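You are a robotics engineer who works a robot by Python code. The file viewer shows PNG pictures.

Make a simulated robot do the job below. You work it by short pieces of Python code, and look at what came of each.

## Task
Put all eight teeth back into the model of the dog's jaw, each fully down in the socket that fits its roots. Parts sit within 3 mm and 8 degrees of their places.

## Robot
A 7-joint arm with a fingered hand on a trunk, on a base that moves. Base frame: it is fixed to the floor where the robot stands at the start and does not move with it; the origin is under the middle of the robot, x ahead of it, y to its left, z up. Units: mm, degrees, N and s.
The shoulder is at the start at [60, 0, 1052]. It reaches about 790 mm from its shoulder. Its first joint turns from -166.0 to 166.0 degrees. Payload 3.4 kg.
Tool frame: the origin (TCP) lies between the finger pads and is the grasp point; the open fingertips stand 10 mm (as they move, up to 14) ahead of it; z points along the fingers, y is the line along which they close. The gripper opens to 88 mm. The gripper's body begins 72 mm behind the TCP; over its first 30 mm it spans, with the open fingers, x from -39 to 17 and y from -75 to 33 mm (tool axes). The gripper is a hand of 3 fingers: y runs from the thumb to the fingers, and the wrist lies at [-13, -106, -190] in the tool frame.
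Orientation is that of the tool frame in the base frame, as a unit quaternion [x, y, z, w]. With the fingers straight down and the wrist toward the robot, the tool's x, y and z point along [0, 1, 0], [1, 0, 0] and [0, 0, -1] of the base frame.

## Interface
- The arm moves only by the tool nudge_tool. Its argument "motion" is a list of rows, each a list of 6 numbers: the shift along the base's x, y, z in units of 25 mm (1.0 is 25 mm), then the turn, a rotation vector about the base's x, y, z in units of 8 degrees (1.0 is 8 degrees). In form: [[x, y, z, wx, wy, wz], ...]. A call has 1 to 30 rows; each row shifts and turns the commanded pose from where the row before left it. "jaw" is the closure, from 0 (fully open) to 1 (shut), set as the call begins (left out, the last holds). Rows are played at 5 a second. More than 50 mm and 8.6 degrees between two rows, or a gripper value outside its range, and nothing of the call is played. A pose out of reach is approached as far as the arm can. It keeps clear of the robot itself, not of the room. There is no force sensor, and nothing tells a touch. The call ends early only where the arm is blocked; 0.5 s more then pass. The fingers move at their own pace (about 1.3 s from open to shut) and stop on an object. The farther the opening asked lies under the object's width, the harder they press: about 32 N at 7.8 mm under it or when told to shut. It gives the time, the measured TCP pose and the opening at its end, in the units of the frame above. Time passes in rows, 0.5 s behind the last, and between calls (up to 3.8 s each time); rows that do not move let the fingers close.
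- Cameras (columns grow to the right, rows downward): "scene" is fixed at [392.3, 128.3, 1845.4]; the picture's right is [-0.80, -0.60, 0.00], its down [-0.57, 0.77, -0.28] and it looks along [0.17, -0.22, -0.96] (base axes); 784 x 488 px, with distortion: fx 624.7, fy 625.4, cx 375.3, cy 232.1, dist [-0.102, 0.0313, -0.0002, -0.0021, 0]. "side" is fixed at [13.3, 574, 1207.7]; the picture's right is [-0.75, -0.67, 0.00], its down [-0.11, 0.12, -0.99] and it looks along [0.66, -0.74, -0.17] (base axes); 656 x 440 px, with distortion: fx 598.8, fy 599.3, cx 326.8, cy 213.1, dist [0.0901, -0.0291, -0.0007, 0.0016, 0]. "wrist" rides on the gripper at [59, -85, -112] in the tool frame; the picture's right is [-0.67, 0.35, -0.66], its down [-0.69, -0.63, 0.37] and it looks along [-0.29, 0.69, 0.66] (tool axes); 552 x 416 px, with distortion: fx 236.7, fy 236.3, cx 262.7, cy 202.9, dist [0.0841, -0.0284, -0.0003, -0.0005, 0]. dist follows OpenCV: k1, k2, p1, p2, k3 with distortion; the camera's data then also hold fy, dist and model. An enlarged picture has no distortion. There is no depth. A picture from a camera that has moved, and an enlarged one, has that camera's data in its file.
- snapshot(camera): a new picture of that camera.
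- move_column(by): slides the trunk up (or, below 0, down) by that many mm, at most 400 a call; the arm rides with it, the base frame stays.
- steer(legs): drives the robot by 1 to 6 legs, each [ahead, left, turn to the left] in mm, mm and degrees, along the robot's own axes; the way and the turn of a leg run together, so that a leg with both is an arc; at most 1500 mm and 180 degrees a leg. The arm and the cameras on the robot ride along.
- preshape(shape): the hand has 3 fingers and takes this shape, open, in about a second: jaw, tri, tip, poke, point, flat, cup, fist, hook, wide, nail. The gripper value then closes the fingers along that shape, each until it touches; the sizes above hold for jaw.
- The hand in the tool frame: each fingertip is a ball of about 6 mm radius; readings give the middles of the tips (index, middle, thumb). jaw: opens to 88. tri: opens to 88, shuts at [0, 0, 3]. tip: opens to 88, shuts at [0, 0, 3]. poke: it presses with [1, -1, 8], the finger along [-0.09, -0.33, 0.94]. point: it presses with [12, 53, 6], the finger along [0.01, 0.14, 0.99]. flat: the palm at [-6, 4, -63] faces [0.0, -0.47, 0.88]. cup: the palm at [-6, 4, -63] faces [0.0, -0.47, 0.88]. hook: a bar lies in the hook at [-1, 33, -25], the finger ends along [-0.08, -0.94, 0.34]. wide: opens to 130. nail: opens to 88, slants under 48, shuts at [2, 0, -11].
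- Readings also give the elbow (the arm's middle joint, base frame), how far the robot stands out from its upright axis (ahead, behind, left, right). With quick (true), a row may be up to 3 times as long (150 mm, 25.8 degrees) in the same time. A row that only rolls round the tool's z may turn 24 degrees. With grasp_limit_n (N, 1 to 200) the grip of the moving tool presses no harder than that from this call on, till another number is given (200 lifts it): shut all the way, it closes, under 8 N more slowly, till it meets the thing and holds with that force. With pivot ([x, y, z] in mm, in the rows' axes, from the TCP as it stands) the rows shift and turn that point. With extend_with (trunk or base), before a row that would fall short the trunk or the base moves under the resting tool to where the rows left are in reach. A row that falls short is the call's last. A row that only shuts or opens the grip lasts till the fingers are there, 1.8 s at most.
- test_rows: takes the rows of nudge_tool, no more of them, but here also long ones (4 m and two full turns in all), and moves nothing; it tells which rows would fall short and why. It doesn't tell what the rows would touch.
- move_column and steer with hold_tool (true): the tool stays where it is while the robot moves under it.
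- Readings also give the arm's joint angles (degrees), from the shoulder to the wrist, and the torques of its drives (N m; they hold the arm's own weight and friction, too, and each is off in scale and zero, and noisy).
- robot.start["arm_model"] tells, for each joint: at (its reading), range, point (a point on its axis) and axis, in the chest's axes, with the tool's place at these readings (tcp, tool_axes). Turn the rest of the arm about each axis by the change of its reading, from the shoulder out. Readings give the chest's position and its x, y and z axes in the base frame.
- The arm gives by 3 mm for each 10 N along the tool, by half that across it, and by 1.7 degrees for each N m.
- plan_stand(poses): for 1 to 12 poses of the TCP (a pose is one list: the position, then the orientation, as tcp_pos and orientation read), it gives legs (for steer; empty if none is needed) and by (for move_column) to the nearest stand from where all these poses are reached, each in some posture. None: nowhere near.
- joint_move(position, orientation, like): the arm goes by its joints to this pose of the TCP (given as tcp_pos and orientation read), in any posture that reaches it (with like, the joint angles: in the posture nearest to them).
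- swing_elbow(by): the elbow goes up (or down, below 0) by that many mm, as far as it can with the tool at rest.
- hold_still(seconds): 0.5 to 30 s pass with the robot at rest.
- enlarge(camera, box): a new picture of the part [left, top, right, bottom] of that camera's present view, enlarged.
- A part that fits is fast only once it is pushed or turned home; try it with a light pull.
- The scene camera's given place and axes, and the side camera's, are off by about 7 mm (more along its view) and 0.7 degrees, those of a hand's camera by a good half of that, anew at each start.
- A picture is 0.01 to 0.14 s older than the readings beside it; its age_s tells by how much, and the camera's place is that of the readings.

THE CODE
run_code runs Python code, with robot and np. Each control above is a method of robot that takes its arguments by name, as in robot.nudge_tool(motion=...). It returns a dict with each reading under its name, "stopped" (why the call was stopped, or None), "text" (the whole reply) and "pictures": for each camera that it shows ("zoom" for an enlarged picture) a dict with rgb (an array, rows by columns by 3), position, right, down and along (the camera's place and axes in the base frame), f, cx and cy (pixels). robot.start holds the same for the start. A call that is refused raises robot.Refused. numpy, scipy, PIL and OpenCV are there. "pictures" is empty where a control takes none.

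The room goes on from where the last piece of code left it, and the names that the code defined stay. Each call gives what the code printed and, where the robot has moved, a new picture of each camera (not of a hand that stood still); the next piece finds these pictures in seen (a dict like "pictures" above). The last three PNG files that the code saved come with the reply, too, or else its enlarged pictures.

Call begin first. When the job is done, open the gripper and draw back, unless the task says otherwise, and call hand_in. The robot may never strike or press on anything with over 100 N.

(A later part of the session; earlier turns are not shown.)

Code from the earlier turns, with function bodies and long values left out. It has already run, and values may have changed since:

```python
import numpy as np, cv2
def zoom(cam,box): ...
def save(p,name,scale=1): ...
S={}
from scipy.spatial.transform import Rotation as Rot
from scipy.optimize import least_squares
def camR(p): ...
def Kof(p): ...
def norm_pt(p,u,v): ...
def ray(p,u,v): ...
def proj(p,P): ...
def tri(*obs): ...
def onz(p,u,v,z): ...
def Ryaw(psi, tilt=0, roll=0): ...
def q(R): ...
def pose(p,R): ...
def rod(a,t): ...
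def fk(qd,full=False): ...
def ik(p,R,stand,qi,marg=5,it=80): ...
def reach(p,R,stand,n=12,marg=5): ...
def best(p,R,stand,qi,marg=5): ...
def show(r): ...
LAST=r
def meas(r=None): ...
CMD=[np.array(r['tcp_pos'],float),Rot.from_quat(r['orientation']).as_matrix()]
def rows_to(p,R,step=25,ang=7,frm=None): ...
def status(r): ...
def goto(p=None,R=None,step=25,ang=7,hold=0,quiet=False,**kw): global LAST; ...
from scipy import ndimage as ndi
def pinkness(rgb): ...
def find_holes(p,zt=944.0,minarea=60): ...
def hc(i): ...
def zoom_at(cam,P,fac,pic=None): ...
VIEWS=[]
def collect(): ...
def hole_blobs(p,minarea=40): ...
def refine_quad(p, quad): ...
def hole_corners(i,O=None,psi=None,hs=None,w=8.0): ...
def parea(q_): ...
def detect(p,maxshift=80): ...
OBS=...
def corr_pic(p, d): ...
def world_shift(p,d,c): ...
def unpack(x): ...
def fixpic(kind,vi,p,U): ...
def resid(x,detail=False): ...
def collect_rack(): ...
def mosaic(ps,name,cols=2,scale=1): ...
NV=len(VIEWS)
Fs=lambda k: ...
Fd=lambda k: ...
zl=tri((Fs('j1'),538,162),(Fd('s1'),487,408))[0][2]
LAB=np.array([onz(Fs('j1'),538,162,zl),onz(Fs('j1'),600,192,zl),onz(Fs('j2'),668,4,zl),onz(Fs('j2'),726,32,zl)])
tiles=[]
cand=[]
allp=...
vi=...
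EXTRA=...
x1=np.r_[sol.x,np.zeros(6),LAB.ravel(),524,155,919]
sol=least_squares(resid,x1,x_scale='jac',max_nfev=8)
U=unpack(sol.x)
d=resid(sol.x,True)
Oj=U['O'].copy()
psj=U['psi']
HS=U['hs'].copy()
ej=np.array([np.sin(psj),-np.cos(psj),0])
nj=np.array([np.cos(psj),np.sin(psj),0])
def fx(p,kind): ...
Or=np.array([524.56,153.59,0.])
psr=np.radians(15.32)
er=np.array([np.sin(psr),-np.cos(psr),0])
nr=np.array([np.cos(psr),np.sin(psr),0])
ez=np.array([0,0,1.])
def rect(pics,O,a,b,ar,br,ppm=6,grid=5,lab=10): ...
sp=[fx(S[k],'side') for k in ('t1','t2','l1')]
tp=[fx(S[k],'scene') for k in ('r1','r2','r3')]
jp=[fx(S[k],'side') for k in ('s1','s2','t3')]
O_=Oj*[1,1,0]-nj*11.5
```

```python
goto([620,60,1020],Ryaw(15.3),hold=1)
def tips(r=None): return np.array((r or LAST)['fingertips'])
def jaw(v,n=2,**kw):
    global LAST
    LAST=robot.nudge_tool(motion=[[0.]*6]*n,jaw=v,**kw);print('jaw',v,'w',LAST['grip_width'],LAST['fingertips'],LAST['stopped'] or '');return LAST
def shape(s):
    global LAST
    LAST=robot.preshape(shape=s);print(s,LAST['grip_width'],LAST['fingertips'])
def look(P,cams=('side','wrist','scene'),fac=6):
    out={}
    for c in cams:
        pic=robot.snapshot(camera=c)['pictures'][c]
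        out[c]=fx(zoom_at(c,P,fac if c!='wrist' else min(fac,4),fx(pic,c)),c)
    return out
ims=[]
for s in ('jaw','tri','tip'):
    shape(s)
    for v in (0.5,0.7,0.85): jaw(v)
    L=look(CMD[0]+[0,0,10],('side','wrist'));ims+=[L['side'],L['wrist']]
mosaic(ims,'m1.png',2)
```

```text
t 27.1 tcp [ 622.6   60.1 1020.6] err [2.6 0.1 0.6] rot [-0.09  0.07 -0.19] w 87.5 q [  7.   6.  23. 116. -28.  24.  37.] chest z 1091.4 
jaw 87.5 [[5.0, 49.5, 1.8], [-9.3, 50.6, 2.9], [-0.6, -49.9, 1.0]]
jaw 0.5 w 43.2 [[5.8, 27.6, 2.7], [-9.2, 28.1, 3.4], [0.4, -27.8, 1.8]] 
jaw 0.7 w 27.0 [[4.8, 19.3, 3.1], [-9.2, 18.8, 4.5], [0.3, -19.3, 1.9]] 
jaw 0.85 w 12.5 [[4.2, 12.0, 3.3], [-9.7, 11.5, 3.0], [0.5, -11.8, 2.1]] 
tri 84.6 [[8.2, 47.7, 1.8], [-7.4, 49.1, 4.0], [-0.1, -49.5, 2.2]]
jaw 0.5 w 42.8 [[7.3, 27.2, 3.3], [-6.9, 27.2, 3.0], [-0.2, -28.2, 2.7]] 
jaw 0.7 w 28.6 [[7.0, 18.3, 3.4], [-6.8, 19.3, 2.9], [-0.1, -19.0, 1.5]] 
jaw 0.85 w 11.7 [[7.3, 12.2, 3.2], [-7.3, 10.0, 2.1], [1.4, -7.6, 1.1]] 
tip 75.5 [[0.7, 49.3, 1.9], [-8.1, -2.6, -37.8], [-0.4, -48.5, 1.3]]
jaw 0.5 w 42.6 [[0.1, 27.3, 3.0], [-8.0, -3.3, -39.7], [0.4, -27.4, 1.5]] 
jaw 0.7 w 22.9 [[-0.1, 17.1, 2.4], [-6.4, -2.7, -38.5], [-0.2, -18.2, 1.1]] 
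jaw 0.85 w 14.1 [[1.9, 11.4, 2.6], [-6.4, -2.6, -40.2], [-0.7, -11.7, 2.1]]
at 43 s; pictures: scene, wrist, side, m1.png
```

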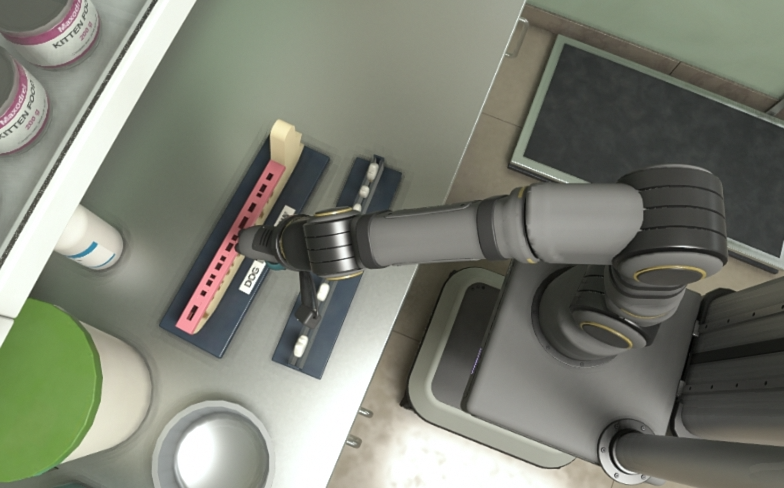

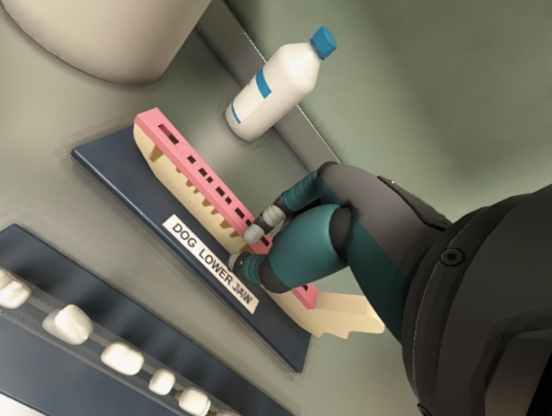

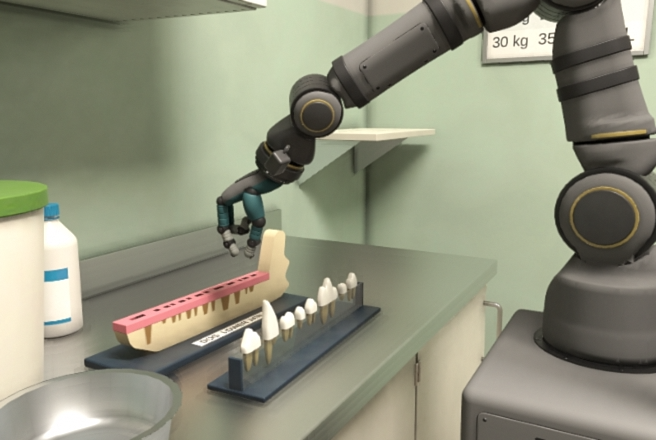

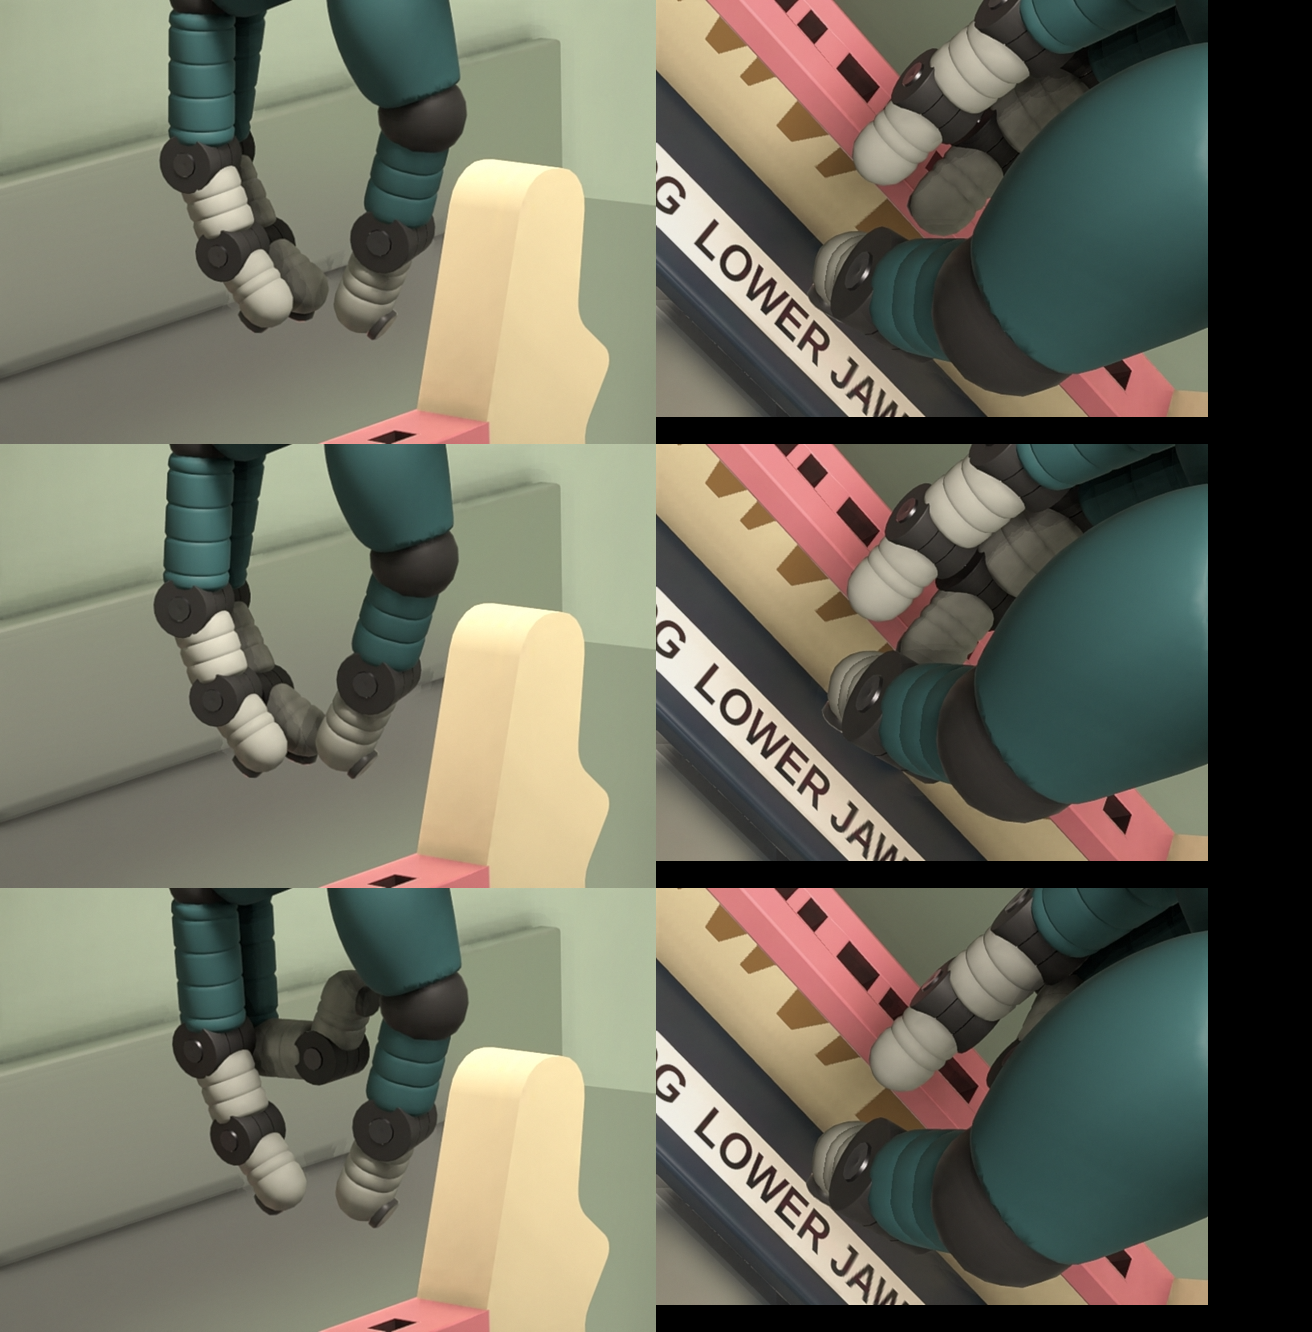

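```python
def draw_ball(im,p,C,rad=6,col=(0,255,0)):
    uv=proj(p,C)[0];d=(camR(p)@(C-p['position']))[2]
    cv2.circle(im,(int(round(uv[0]*16)),int(round(uv[1]*16))),int(rad*p['f']/d*16),col,1,cv2.LINE_AA,4)
def draw_poly(im,p,P,col=(0,255,0),closed=True):
    cv2.polylines(im,[np.round(proj(p,P)*16).astype(np.int32)],closed,col,1,cv2.LINE_AA,4)
def draw_holes(im,p,col=(0,255,255)):
    for i in range(13): draw_poly(im,p,hole_corners(i,w=U['w']),col)
def pnp_wrist(zs,c):
    # zs: corrected wrist pics; returns world shift (about c) that best matches the holes
    ob=[(z,j,qd) for z in zs for j,qd in detect(z,30)]
    if not ob: return np.zeros(6),0
    def f(d):
        ca={id(z):world_shift(z,d,c) for z in zs}
        return np.concatenate([(proj(ca[id(z)],hole_corners(j,w=U['w']))-qd).ravel()/0.7 for z,j,qd in ob]+[d/[1,1,1,.15,.15,.15]])
    s=least_squares(f,np.zeros(6));return s.x,len(ob)
p,R=meas()
pic=robot.snapshot(camera='wrist')['pictures']['wrist']
zs=[fx(zoom_at('wrist',hc(i),4,fx(pic,'wrist')),'wrist') for i in (2,6)]+[L['wrist']]
d,n=pnp_wrist(zs,p);print(d,n,p,CMD[0])
L=look(p+[0,0,10]);L['wrist']=world_shift(L['wrist'],d,p)
ims=[]
for c in L:
    im=L[c]['rgb'].copy()
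    for t_ in ([0.5,12,3],[0,-12,2]): draw_ball(im,L[c],p+d[:3]+R@t_)
    draw_holes(im,L[c]);ims.append(im)
mosaic(ims[:2],'m1.png',2,1.3)
```

```text
[-1.41 -0.38 -0.84 -0.06  0.04  0.05] 13 [ 622.6   59.7 1020.6] [ 620.   60. 1020.]
at 43 s; pictures: m1.png
```

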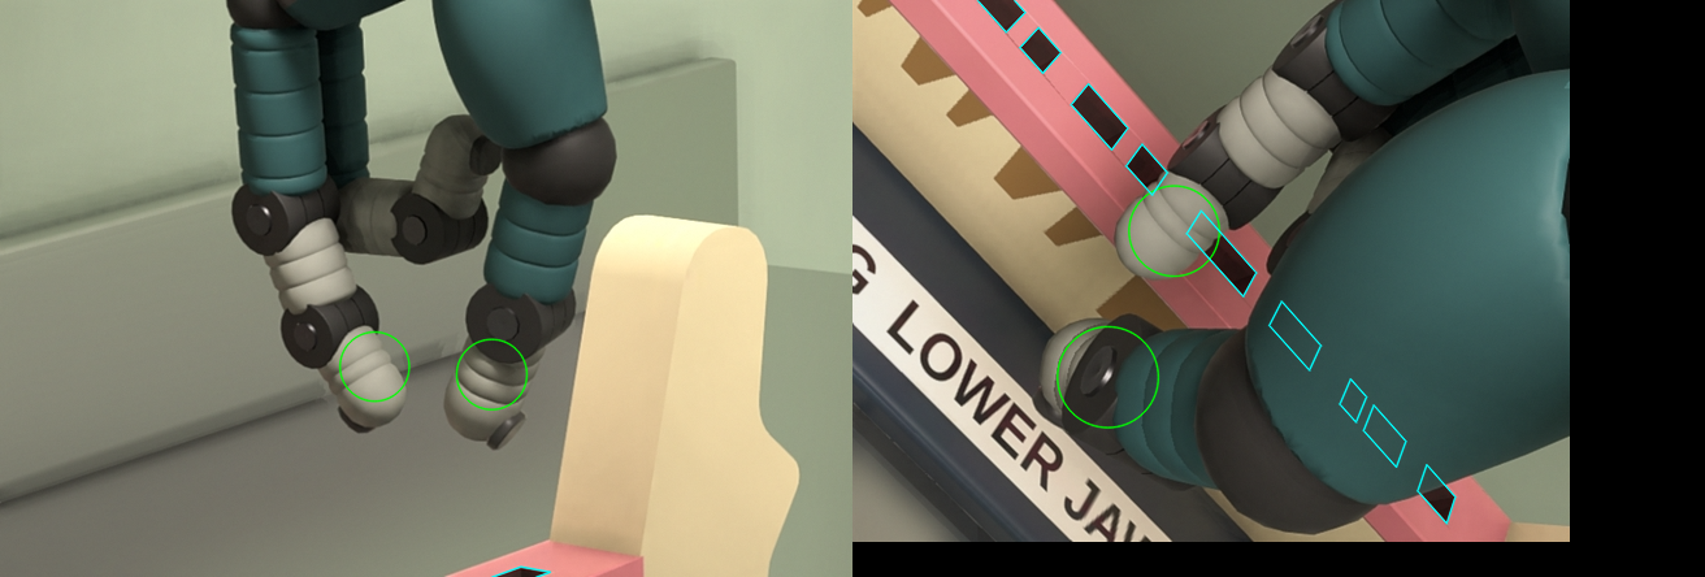

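```python
def crop(p,u,v,half=60,sc_=4,marks=()):
    im=cv2.getRectSubPix(p['rgb'],(2*half+1,2*half+1),(float(u),float(v)));im=cv2.resize(im,None,fx=sc_,fy=sc_,interpolation=cv2.INTER_CUBIC)
    for (a,b,rr) in marks:
        cv2.circle(im,(int((a-u+half+.5)*sc_),int((b-v+half+.5)*sc_)),int(rr*sc_),(0,255,0),1,cv2.LINE_AA)
    return im
X,e=tri((L['side'],286,302),(L['wrist'],234.6,182.3));print(X,e,R.T@(X-p-d[:3]))
X2,e=tri((L['side'],367,313),(L['wrist'],180,283));print(X2,e,R.T@(X2-p-d[:3]))
mosaic([crop(L['side'],325,300,80,4,[(286,302,24),(367,313,25)]),crop(L['wrist'],210,230,100,3.2,[(234.6,182.3,32),(180,283,36)])],'m1.png',2)
```

```text
[ 634.06   62.55 1011.82] [0.05417149057932383, 0.054171490579427335] [-0.25 13.26  7.96]
[ 612.41   57.03 1011.66] [0.09824716448036099, 0.09824716448027446] [ 0.07 -9.08  8.09]
at 43 s; pictures: m1.png
```

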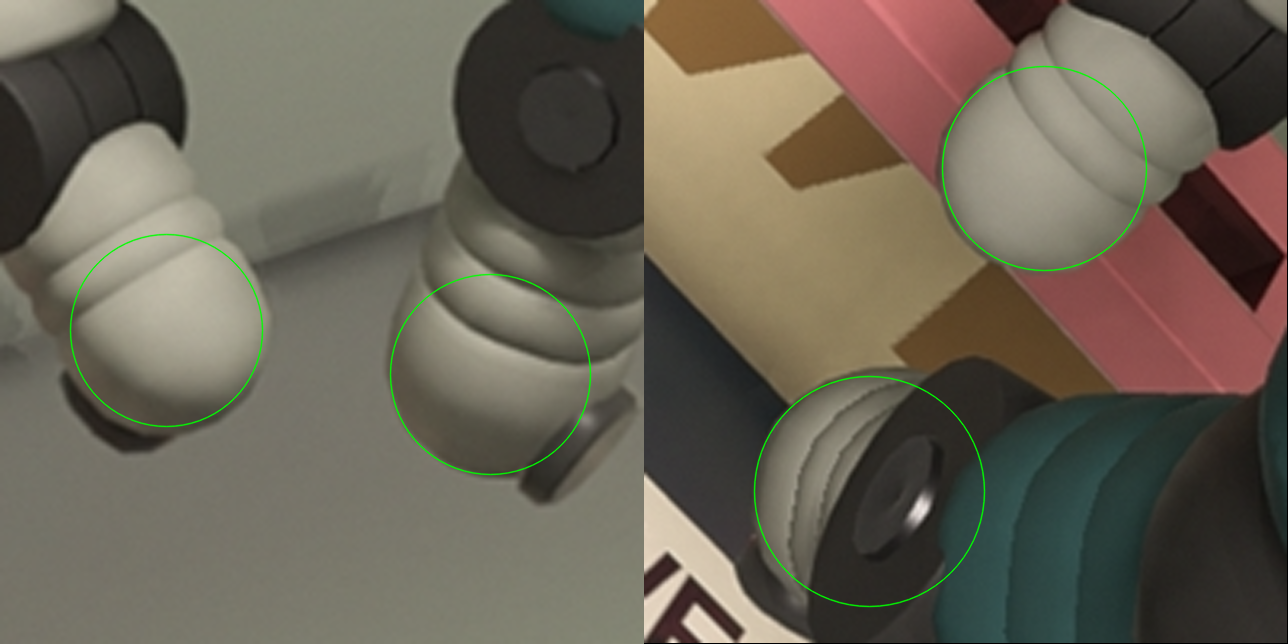

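```python
def uncorr(p,dd):
    Rc=Rot.from_rotvec(np.radians(dd[3:])).as_matrix();R=Rc@camR(p);o=dict(p)
    o['position']=np.array(p['position'])-R.T@dd[:3];o['right'],o['down'],o['along']=R;return o
Lw=uncorr(world_shift(L['wrist'],-d,p+d[:3]),U['cw']);Ls=uncorr(L['side'],U['sd'])
rawz=[uncorr(z,U['cw']) for z in zs[:2]]
VIEWS.append(dict(pose=(p,R),pic=pic,zs=rawz,cmd=(CMD[0].copy(),CMD[1].copy())));vi=len(VIEWS)-1
for z,zc in zip(rawz,zs):
    for j,qd in detect(zc,30): OBS.append(('w',vi,z,j,qd))
EXTRA+=[(5,'w',vi,Lw,np.array([234.4,182.5])),(5,'sd',0,Ls,np.array([286.5,302.])),(6,'w',vi,Lw,np.array([180,282.5])),(6,'sd',0,Ls,np.array([366.7,313.]))]
x2=np.r_[sol.x[:49+6*NV],d,sol.x[49+6*NV:],X,X2];NV=len(VIEWS);Uold=U;viT=vi;pT,RT=p,R
def resid2(x):
    U_=unpack(x);m=U_['pts'][5:7].mean(0)
    return np.r_[resid(x),(RT.T@(m-pT-U_['pv'][viT,:3])-[0,0,2.6])/0.4]
sol=least_squares(resid2,x2,x_scale='jac',max_nfev=10);U=unpack(sol.x);print(sol.cost)
for k in U:
    if k!='hs':print(k,U[k] if k!='psi' else np.degrees(U[k]))
print(RT.T@(U['pts'][5:7].mean(0)-pT-U['pv'][viT,:3]))
for vi,V in enumerate(VIEWS): print(vi,V['cmd'][0],V['pose'][0]+U['pv'][vi,:3]-V['cmd'][0])
```

```text
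366.9934290001722
O [681.22 209.12 943.78]
psi 10.085694118790814
w 7.76983379661003
cw [ 2.58  0.07 -8.63  0.02  0.81 -0.32]
sc [ 0.97  3.28  7.22 -0.34 -0.12  0.37]
sd [ 8.76  4.07  3.19  0.06 -0.36  0.06]
pv [[-1.6  -0.89  0.59  0.05 -0.02 -0.  ]
 [ 0.94  0.29  0.57 -0.   -0.09  0.02]
 [ 0.01 -0.41  0.17 -0.08 -0.07 -0.03]
 [ 0.39 -0.02 -0.46  0.06 -0.04  0.01]
 [ 1.12 -0.22 -0.48  0.03 -0.04  0.07]
 [ 0.57  0.35  0.21 -0.07 -0.03 -0.02]
 [ 0.12  1.38  0.36 -0.08  0.09 -0.05]
 [-0.43  0.35  0.28 -0.18  0.06  0.09]
 [ 0.89 -0.15  0.4   0.05 -0.17  0.03]
 [-0.22 -0.19  0.22 -0.07 -0.12  0.06]
 [-0.72 -0.06 -0.89  0.02  0.08 -0.17]
 [-1.   -0.39 -0.91 -0.11  0.03 -0.  ]]
pts [[ 669.2   111.37  892.58]
 [ 651.16  108.27  892.49]
 [ 695.6   -37.8   892.59]
 [ 677.68  -40.96  892.29]
 [ 524.36  153.06  925.26]
 [ 632.93   62.37 1017.09]
 [ 611.54   56.96 1016.91]]
[0.17 0.7  2.7 ]
0 [ 560. -130. 1040.] [ 0.4  -1.19  0.19]
1 [ 650.  -90. 1050.] [ 3.14 -1.01 -0.13]
2 [ 640.    0. 1020.] [ 2.81 -0.21  0.77]
3 [ 620.   90. 1020.] [ 2.29 -1.62  0.54]
4 [ 690.  110. 1000.] [ 5.02 -1.32 -0.48]
5 [ 700.   30. 1000.] [ 3.07 -0.55 -0.29]
6 [ 700.    0. 1050.] [ 1.82 -0.32  0.46]
7 [ 690.   20. 1050.] [ 1.47 -0.35 -0.42]
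8 [ 640.   20. 1040.] [ 3.59 -0.35  0.1 ]
9 [ 560.   40. 1050.] [1.88 0.01 0.92]
10 [ 540.  -60. 1010.] [ 1.28 -1.16 -0.09]
11 [ 620.   60. 1020.] [ 1.6  -0.69 -0.31]
at 43 s; pictures: none, as the robot has not moved
```

```python
Oj=U['O'].copy();psj=U['psi'];HS=U['hs'].copy();ej=np.array([np.sin(psj),-np.cos(psj),0]);nj=np.array([np.cos(psj),np.sin(psj),0])
zp=U['pts'][4,2];a_=U['pts'][4];b_=onz(fx(S['r3'],'scene'),506.5,54,zp);psr=np.arctan2(b_[0]-a_[0],a_[1]-b_[1]);print(a_,b_,np.degrees(psr))
Or=a_*[1,1,0];er=np.array([np.sin(psr),-np.cos(psr),0]);nr=np.array([np.cos(psr),np.sin(psr),0])
tp=[fx(S[k],'scene') for k in ('r1','r2','r3')]
im=rect(tp,Or+ez*927,er,nr,(0,350),(-20,20),10,grid=0).astype(int)
m=(im.min(2)>165);lab,n=ndi.label(m)
for sl in ndi.find_objects(lab):
    if sl[1].stop-sl[1].start>100 and sl[0].stop-sl[0].start>80: print('s',sl[1].start/10,sl[1].stop/10,'c',(sl[1].start+sl[1].stop)/20,'L',(sl[1].stop-sl[1].start)/10,'t',20-sl[0].stop/10,20-sl[0].start/10)
sp=[fx(S[k],'side') for k in ('t1','t2','l1')]
mosaic([rect(sp,Or-nr*6.6,er,ez,(0,170),(915,945),6),rect(sp,Or-nr*6.6,er,ez,(170,340),(915,945),6)],'m1.png',1)
shape('jaw');jaw(0.65)
OFF=np.array([2.,-0.7,0])
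def rackP(s,z,t=0): return Or+er*s+nr*t+ez*z
def jawP(s,z,t=0): return Oj*[1,1,0]+ej*s+nj*t+ez*z
PR,PJ=np.degrees(psr),np.degrees(psj)
goto(rackP(29.2,1010)-OFF,Ryaw(PR),hold=0);goto(rackP(29.2,965)-OFF,hold=2)
L=look(rackP(31,935));mosaic([L['side'],L['wrist'],L['scene']],'m2.png',2)
```

```text
[524.36 153.06 925.26] [ 615.79 -181.91  925.26] 15.267948783099856
s 62.2 88.3 c 75.25 L 26.1 t -6.699999999999999 11.6
s 206.8 262.5 c 234.65 L 55.7 t -6.699999999999999 9.1
s 15.5 47.1 c 31.3 L 31.6 t -6.699999999999999 7.800000000000001
s 305.6 334.6 c 320.1 L 29.0 t -6.699999999999999 7.5
s 170.5 193.7 c 182.1 L 23.2 t -6.699999999999999 7.1
s 103.2 129.6 c 116.4 L 26.4 t -6.699999999999999 7.0
s 143.4 157.3 c 150.35 L 13.9 t -6.699999999999999 6.9
s 275.3 293.7 c 284.5 L 18.4 t -6.699999999999999 6.6
jaw 87.1 [[5.2, 50.4, 2.1], [-9.4, 46.6, 4.0], [0.2, -49.6, 1.2]]
jaw 0.65 w 29.7 [[4.4, 20.6, 4.0], [-8.5, 21.6, 3.8], [-0.1, -21.6, 1.9]] 
t 47.1 tcp [ 532.6  124.5 1009.6] err [ 2.55 -1.09 -0.4 ] rot [ 0.09 -0.07 -0.31] w 30.1 q [ -6.   1.  29. 124. -44.  30.  68.] chest z 1091.4 
t 48.1 tcp [532.  125.2 965. ] err [ 1.95 -0.39  0.  ] rot [ 0.09 -0.07 -0.15] w 30.1 q [ -8.   8.  28. 127. -61.  26.  85.] chest z 1091.4
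at 48 s; pictures: scene, wrist, side, m1.png, m2.png
```

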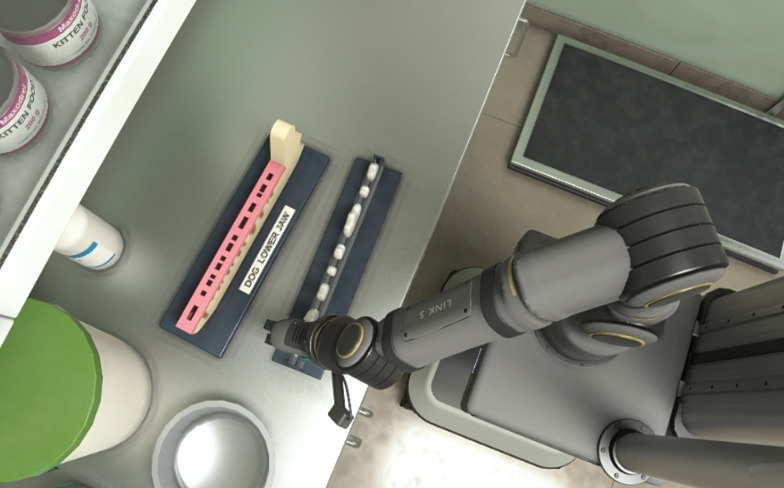

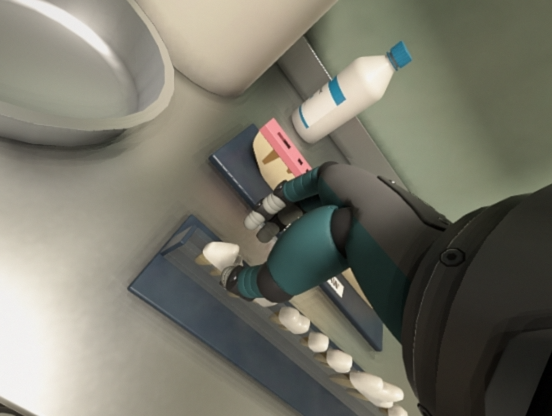

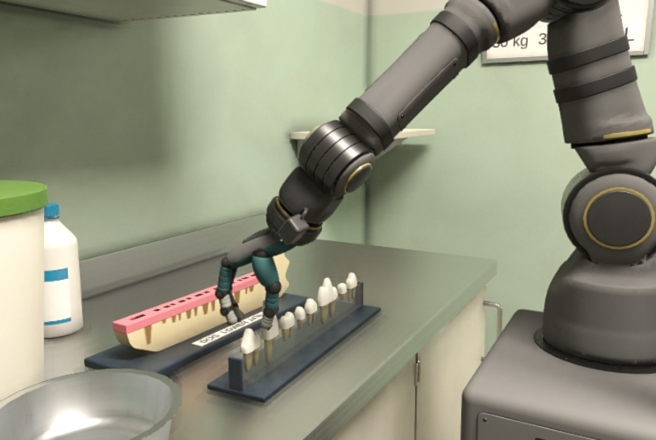

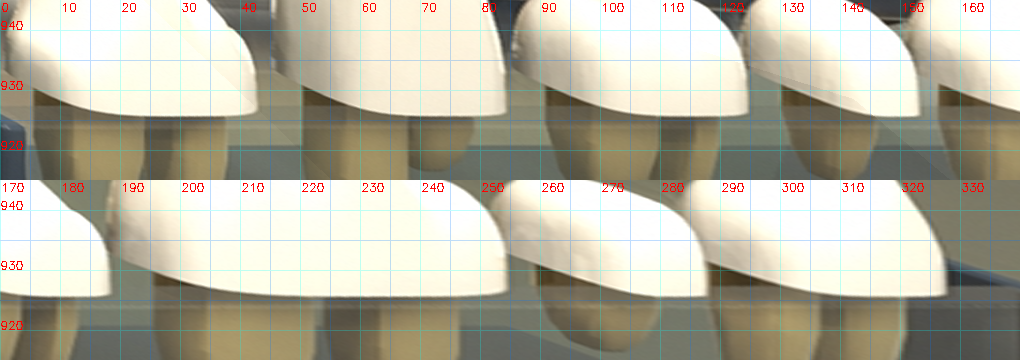

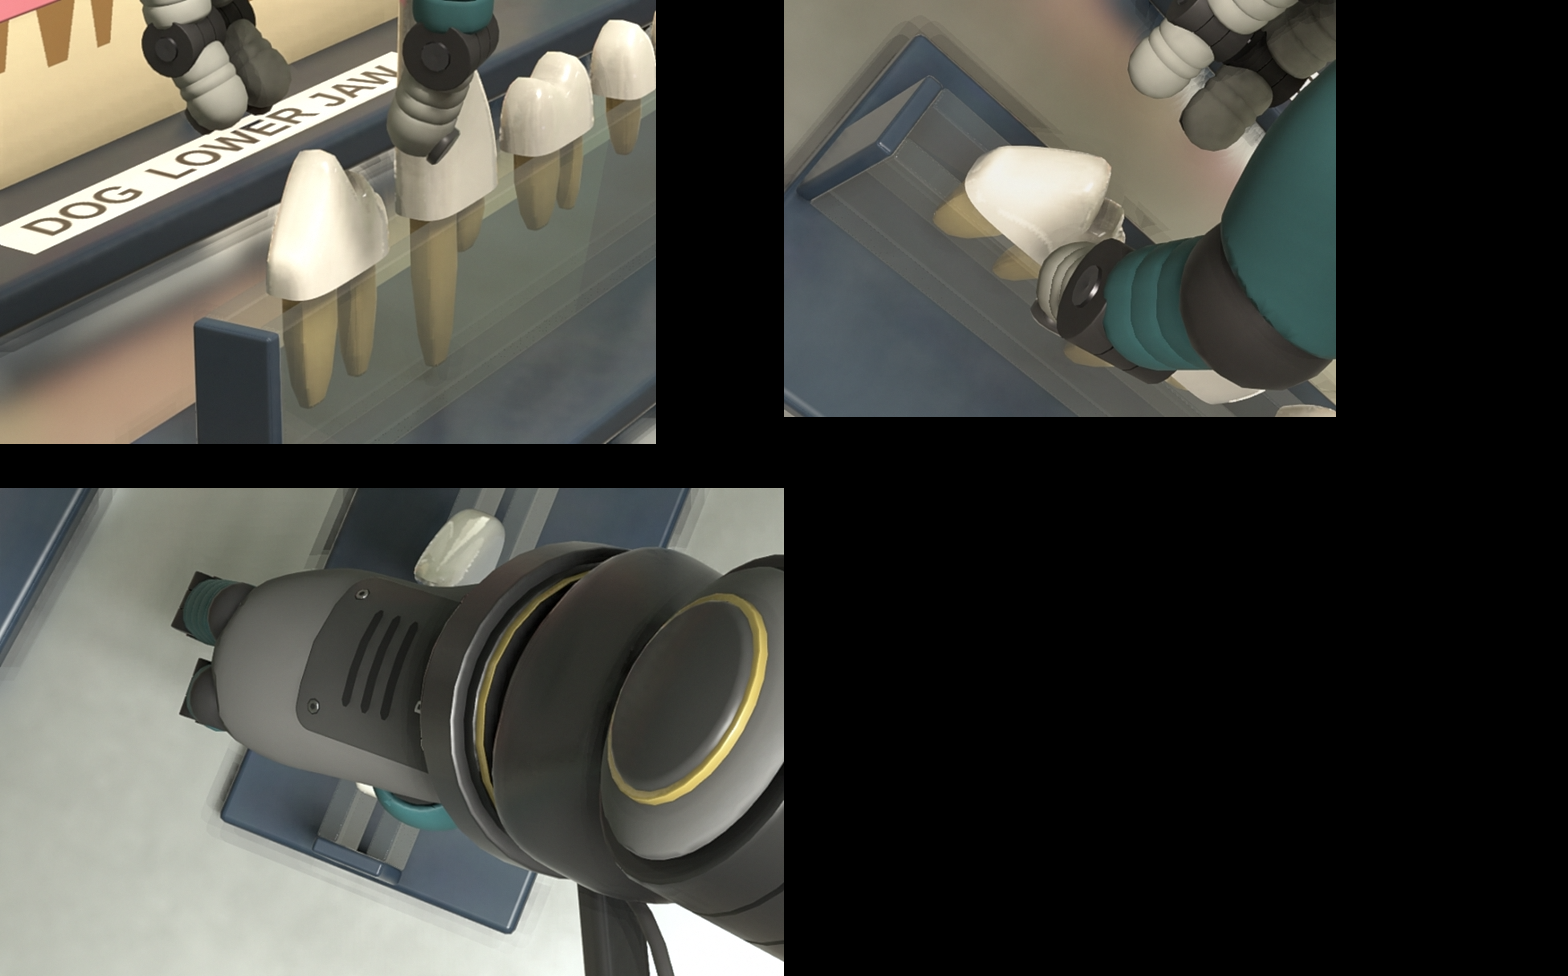

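```python
ZR=925.6;ZG=Oj[2]
TEETH=dict(P4=dict(s=31.3,L=31.6,h=(6,7)),C=dict(s=75.2,L=27.0,h=(0,)),M2=dict(s=116.4,L=26.4,h=(10,11)),P1=dict(s=150.35,L=13.9,h=(1,)),P2=dict(s=182.1,L=23.2,h=(2,3)),M1=dict(s=234.65,L=55.7,h=(8,9)),M3=dict(s=284.5,L=18.4,h=(12,)),P3=dict(s=320.1,L=29.0,h=(4,5)))
for k,T in TEETH.items():
    T['sj']=(HS[T['h'][0],0]+HS[T['h'][-1],1])/2;print(k,round(T['sj'],2),'span',round(HS[T['h'][-1],1]-HS[T['h'][0],0],1),T['L'])
def outline(C,e,n,Ln,W=13.2,ex=3.2):
    a=np.linspace(0,2*np.pi,60,endpoint=False);c,s=np.cos(a),np.sin(a)
    return C+np.outer(np.sign(c)*abs(c)**(2/ex)*Ln/2,e)+np.outer(np.sign(s)*abs(s)**(2/ex)*W/2,n)
def over(L,name,balls=None,polys=(),holes=False,half=(130,130),cen=None,sc_=2.6):
    ims=[]
    for c,h in zip(('side','wrist'),half):
        p=L[c];u,v=proj(p,cen)[0]
        im=cv2.warpAffine(p['rgb'],np.array([[sc_,0,(h-u)*sc_],[0,sc_,(h-v)*sc_]]),(int(2*h*sc_),int(2*h*sc_)),flags=cv2.INTER_CUBIC)
        p2=dict(p);p2['f']=p['f']*sc_;p2['cx']=(p['cx']+h-u)*sc_;p2['cy']=(p['cy']+h-v)*sc_;p2['rgb']=im.copy();L[c+'2']=p2
        for B in (balls if balls is not None else []): draw_ball(im,p2,B,5.9)
        for P in polys: draw_poly(im,p2,P,(255,0,0))
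        if holes: draw_holes(im,p2)
        ims.append(im)
    mosaic(ims,name,2)
def ballsW():
    p,R=meas();return p+tips()@R.T
over(L,'m1.png',ballsW(),[outline(rackP(31.3,ZR),er,nr,31.6)],cen=rackP(31,945),half=(150,150),sc_=2.4)
```

```text
P4 146.46 span 26.9 31.6
C 29.95 span 23.1 27.0
M2 238.4 span 21.9 26.4
P1 62.37 span 7.7 13.9
P2 84.0 span 17.8 23.2
M1 193.91 span 44.1 55.7
M3 263.68 span 11.7 18.4
P3 112.69 span 22.4 29.0
at 48 s; pictures: m1.png
```

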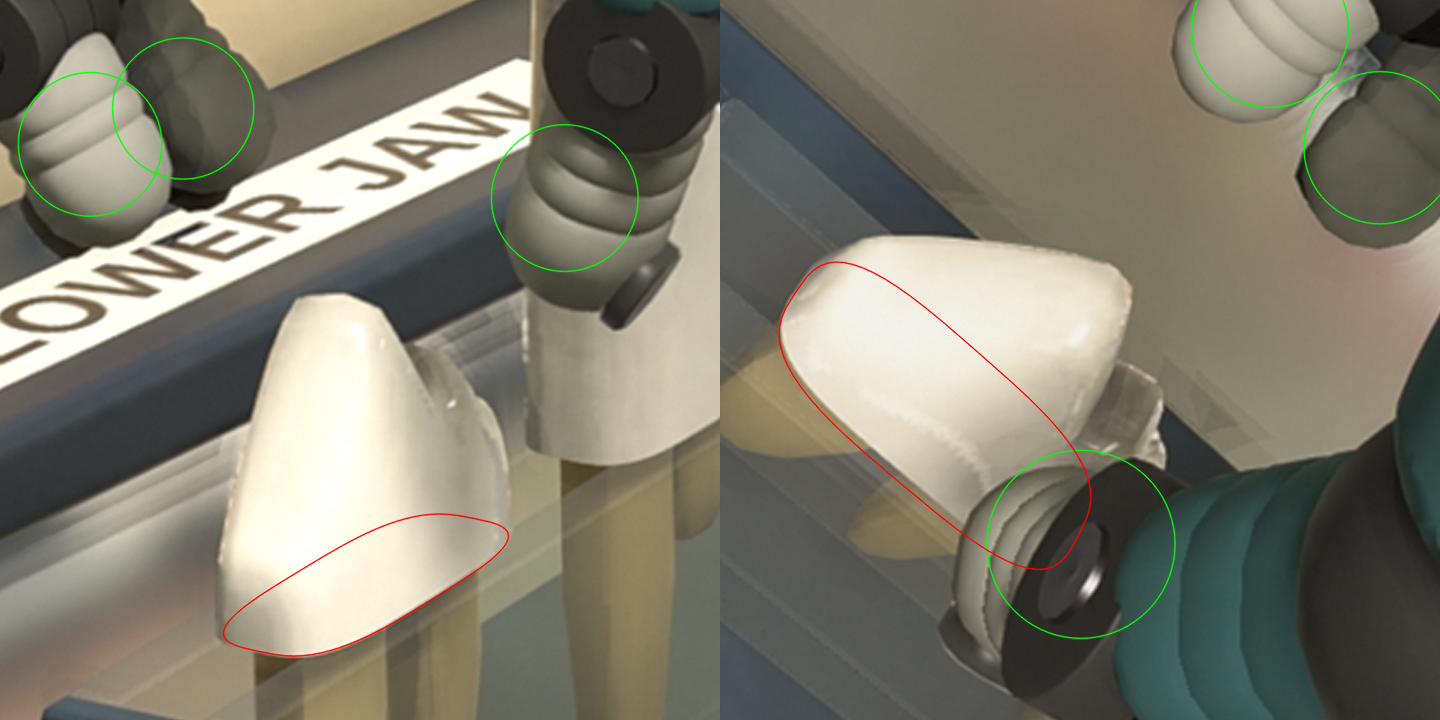

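```python
p,R=meas();print(tips(),p)
for a,b in [((100,168),(532,42)),((203,128),(658,168)),((578,238),(325,560))]:
    X,e=tri((L['side2'],*a),(L['wrist2'],*b));print(X,np.round(e,2),R.T@(X-p),'rack',(X-Or)@er,(X-Or)@nr)
for i in range(4): print(robot.hold_still(seconds=0.5)['fingertips'])
```

```text
[[  5.1  21.2   2.6]
 [ -8.5  21.6   3.8]
 [ -0.1 -21.6   1.9]] [532.  125.2 965. ]
[550.5  135.34 960.53] [0.17 0.17] [ 4.96 20.5   4.51] rack 23.970409925761697 20.55413871566173
[555.29 120.78 959.14] [0.39 0.39] [-10.35  21.32   5.88] rack 39.284366395550244 21.340138263052545
[510.24 119.27 959.9 ] [0.27 0.27] [ -0.06 -22.56   5.06] rack 28.873482205320673 -22.514827459518997
[[5.1, 21.2, 2.6], [-8.5, 21.6, 3.8], [-0.1, -21.6, 1.9]]
[[5.1, 21.2, 2.6], [-8.5, 21.6, 3.8], [-0.1, -21.6, 1.9]]
[[5.1, 21.2, 2.6], [-8.5, 21.6, 3.8], [-0.1, -21.6, 1.9]]
[[5.1, 21.2, 2.6], [-8.5, 21.6, 3.8], [-0.1, -21.6, 1.9]]
at 50 s; pictures: scene, wrist, side
```

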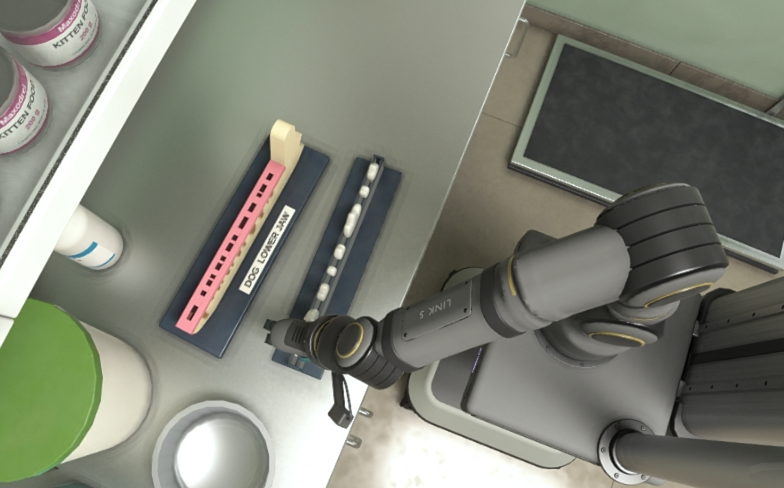

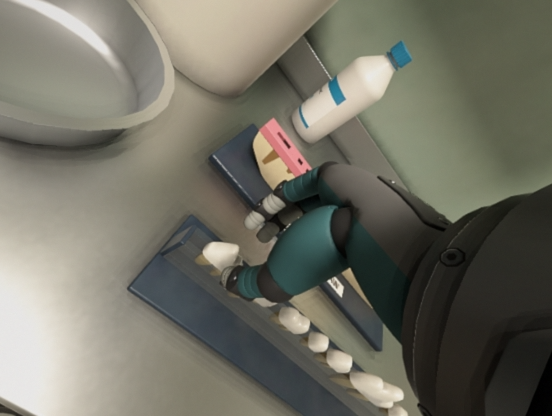

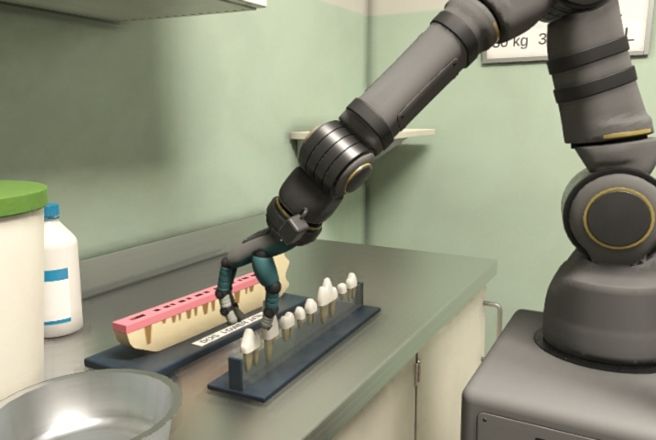

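```python
goto(CMD[0]+nr*0.6+[0,0,939-965],step=9,hold=2)
jaw(0.75)
jaw(1.0,n=6,grasp_limit_n=10)
L=look(rackP(31,935),('side','wrist'))
over(L,'m1.png',ballsW(),[outline(rackP(31.3,ZR),er,nr,31.6)],cen=rackP(31,930),half=(150,150),sc_=2.4)
```

```text
t 51.2 tcp [531.9 125.  939. ] err [ 1.27 -0.74  0.  ] rot [ 0.    0.   -0.15] w 30.1 q [-10.  12.  25. 128. -73.  25.  97.] chest z 1091.4 
jaw 0.75 w 20.3 [[4.9, 17.8, 3.9], [-9.1, 17.5, 2.8], [0.2, -19.8, 2.9]] 
jaw 1.0 w 6.6 [[4.9, 8.8, 3.8], [-9.1, 8.9, 2.4], [-0.7, -11.6, 2.3]]
at 55 s; pictures: scene, wrist, side, m1.png
```

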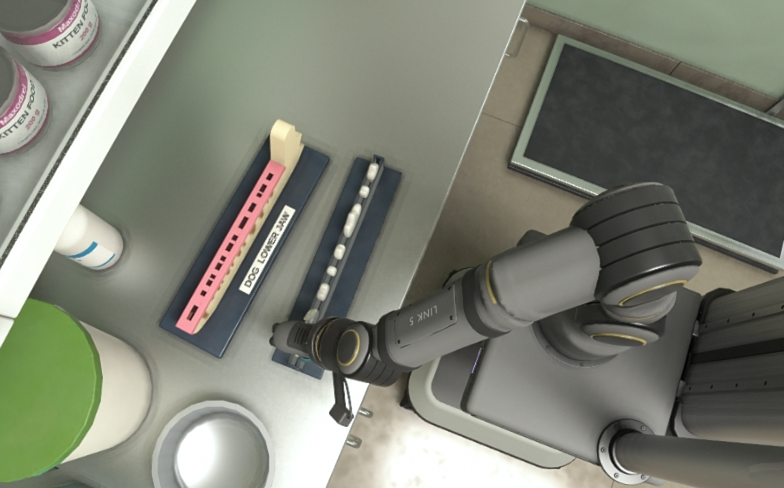

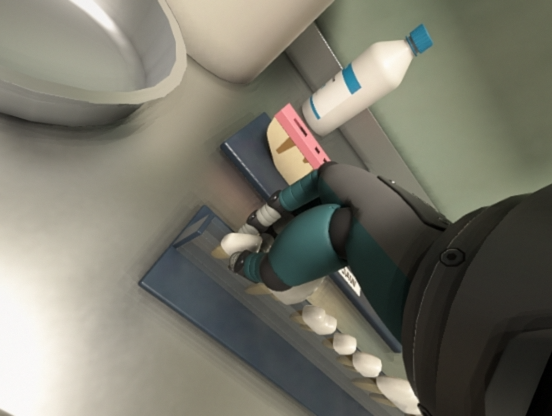

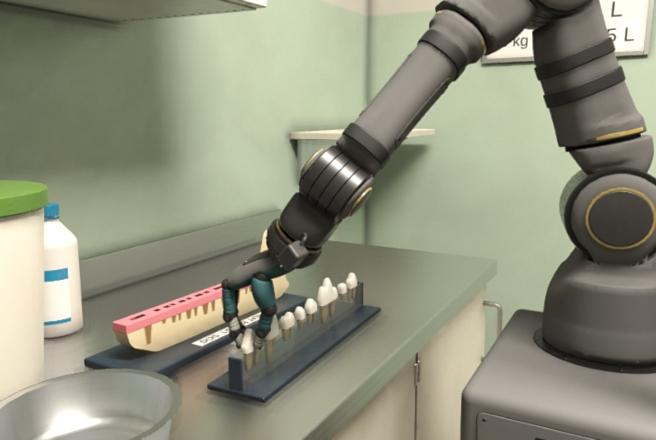

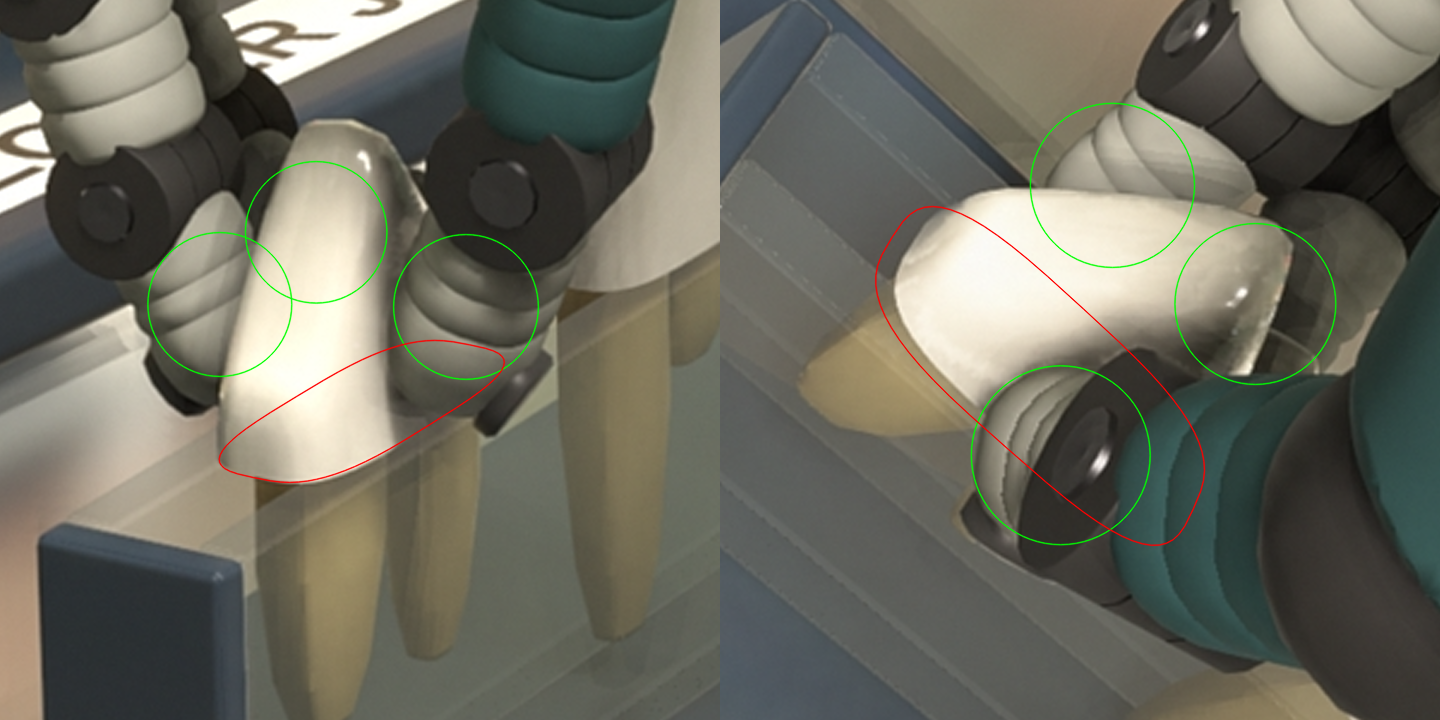

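```python
Lpick=L;pick_cmd=(CMD[0].copy(),CMD[1].copy())
goto(CMD[0]+[0,0,32],step=6);goto(CMD[0]+[0,0,25],step=12,hold=2)
print(tips())
C=rackP(31.3,ZR+57)
L=look(C,('side','wrist'))
over(L,'m1.png',ballsW(),[outline(C,er,nr,31.6)],cen=C,half=(160,150),sc_=2.3)
```

```text
t 56.5 tcp [533.7 125.  970.1] err [ 3.07 -0.74 -0.9 ] rot [ 0.09 -0.07 -0.15] w 6.5 q [ -8.   7.  28. 127. -59.  26.  83.] chest z 1091.4 
t 57.9 tcp [532.3 125.6 994.3] err [ 1.67 -0.14 -1.7 ] rot [ 0.09 -0.07 -0.15] w 7.5 q [ -6.   3.  29. 125. -49.  28.  73.] chest z 1091.4 
[[  4.9   8.8   3.8]
 [ -9.1   8.9   2.4]
 [ -0.7 -11.6   2.3]]
at 58 s; pictures: scene, wrist, side, m1.png
```

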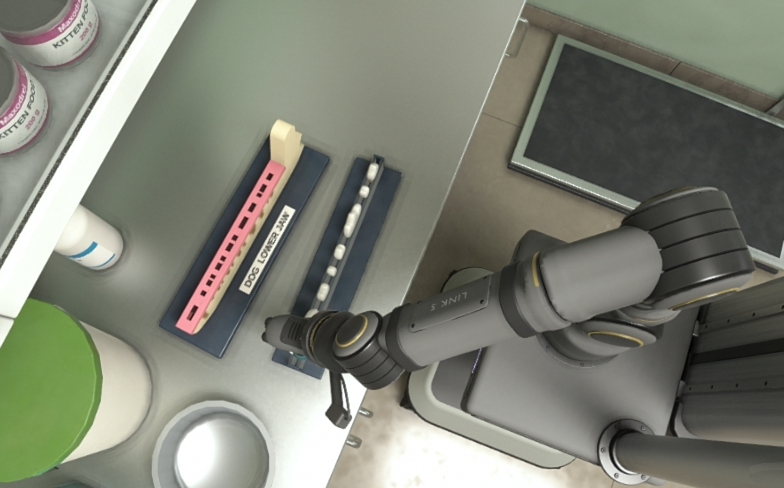

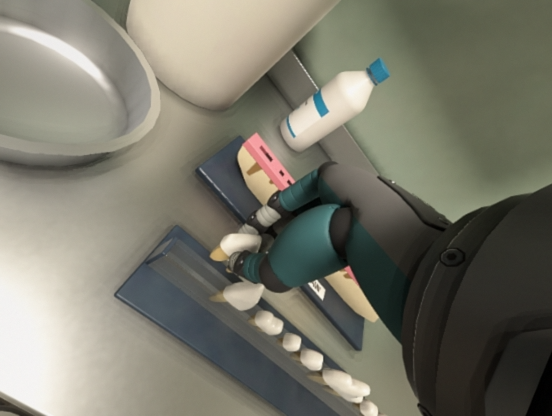

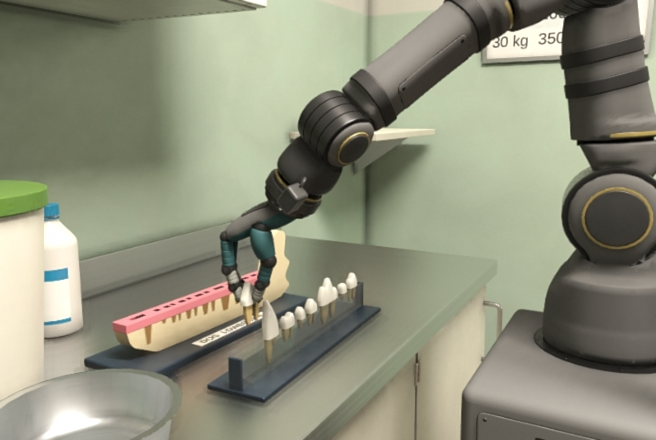

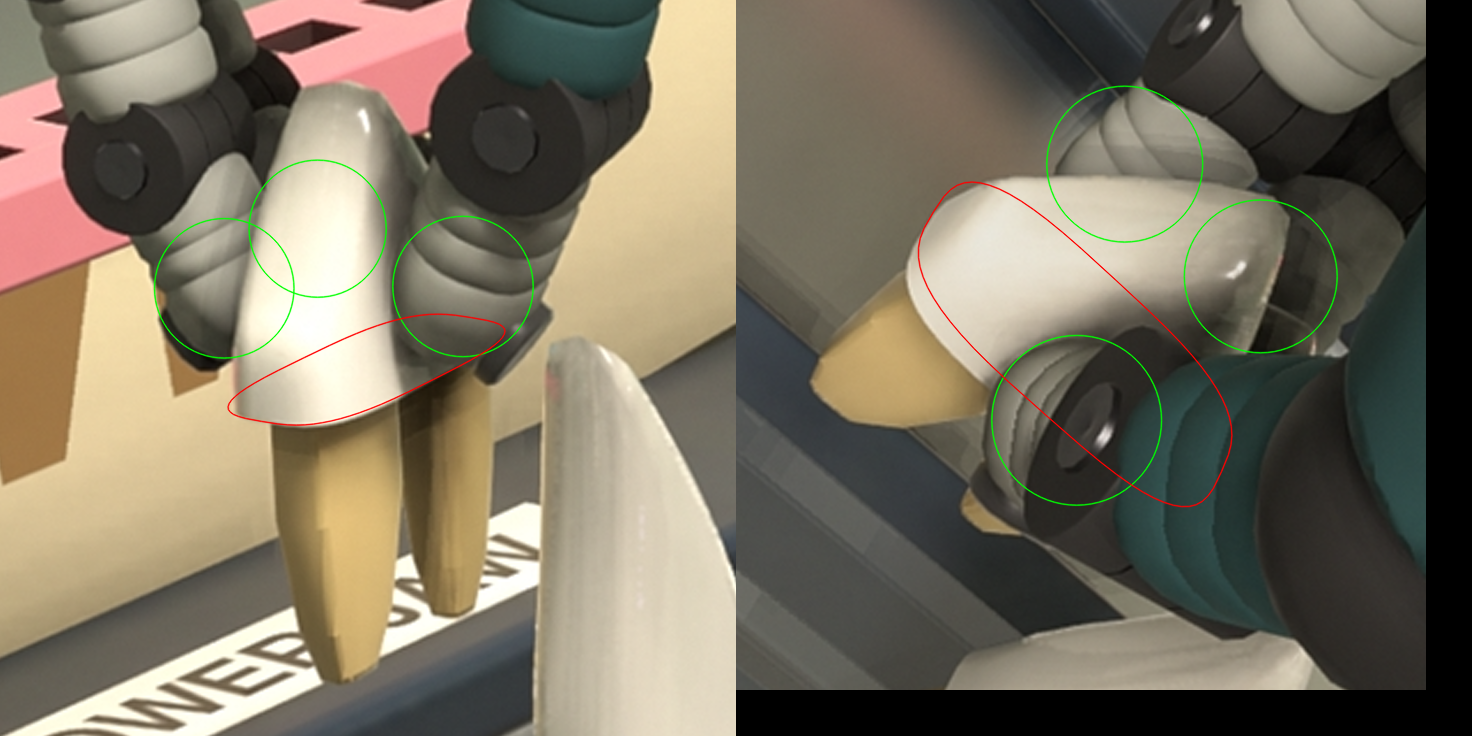

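```python
DEP=dict(P4=25,C=34,M2=19,P1=15,P2=19,M1=31,M3=13,P3=22)
def tooth_polys(k,z,ds=0,dt=0):
    T=TEETH[k];out=[outline(jawP(T['sj']+ds,z,dt),ej,nj,T['L'])]
    for i in T['h']:
        a,b=HS[i]
        if k=='C': a=b-11.6
        out.append(outline(jawP((a+b)/2+ds,z-DEP[k],dt),ej,nj,(b-a-1)*0.5,3.4,2.2))
    return out
def inspect(k,zb,name='m1.png',cen_dz=None,half=(150,150),sc_=2.4):
    global L,DW
    T=TEETH[k];p,R=meas();C=jawP(T['sj'],zb-(DEP[k]*0.4 if cen_dz is None else cen_dz))
    L=look(C,('side','wrist'))
    pic=fx(robot.snapshot(camera='wrist')['pictures']['wrist'],'wrist')
    zs=[L['wrist']]+[fx(zoom_at('wrist',jawP(s,ZG),4,pic),'wrist') for s in (T['sj']-65,T['sj']+80) if 40<s<300]
    DW,n=pnp_wrist(zs,p);L['wrist']=world_shift(L['wrist'],DW,p);print('pnp',DW,n,'true-cmd',p+DW[:3]-CMD[0])
    over(L,name,None,tooth_polys(k,zb),holes=True,cen=C,half=half,sc_=sc_)
def st(X): return np.array([(X-Oj)@ej,(X-Oj)@nj,X[2]])
def pick3(a,b,w=720):
    X,e=tri((L['side2'],*a),(L['wrist2'],b[0]-w,b[1]));print('s,t,z',st(X),'res',round(e[0],2));return st(X)
goto(CMD[0]+[0,0,25],quiet=True)
goto(jawP(146.46-2.1,1020)-[3,-.7,0],Ryaw(PJ),step=20,quiet=True)
goto(jawP(146.46-2.1,ZG+30+13.4)-[3,-.7,0],step=10,hold=2)
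inspect('P4',ZG+30)
```

```text
t 62.9 tcp [705.   68.4 987.1] err [ 1.5   0.71 -0.08] rot [ 0.19 -0.31 -0.02] w 6.8 q [  6.  26.  23.  98. -45.  27.  50.] chest z 1091.5 
pnp [ 0.8   0.69 -0.48  0.09  0.04  0.15] 13 true-cmd [ 2.3   1.39 -0.55]
at 63 s; pictures: scene, wrist, side, m1.png
```

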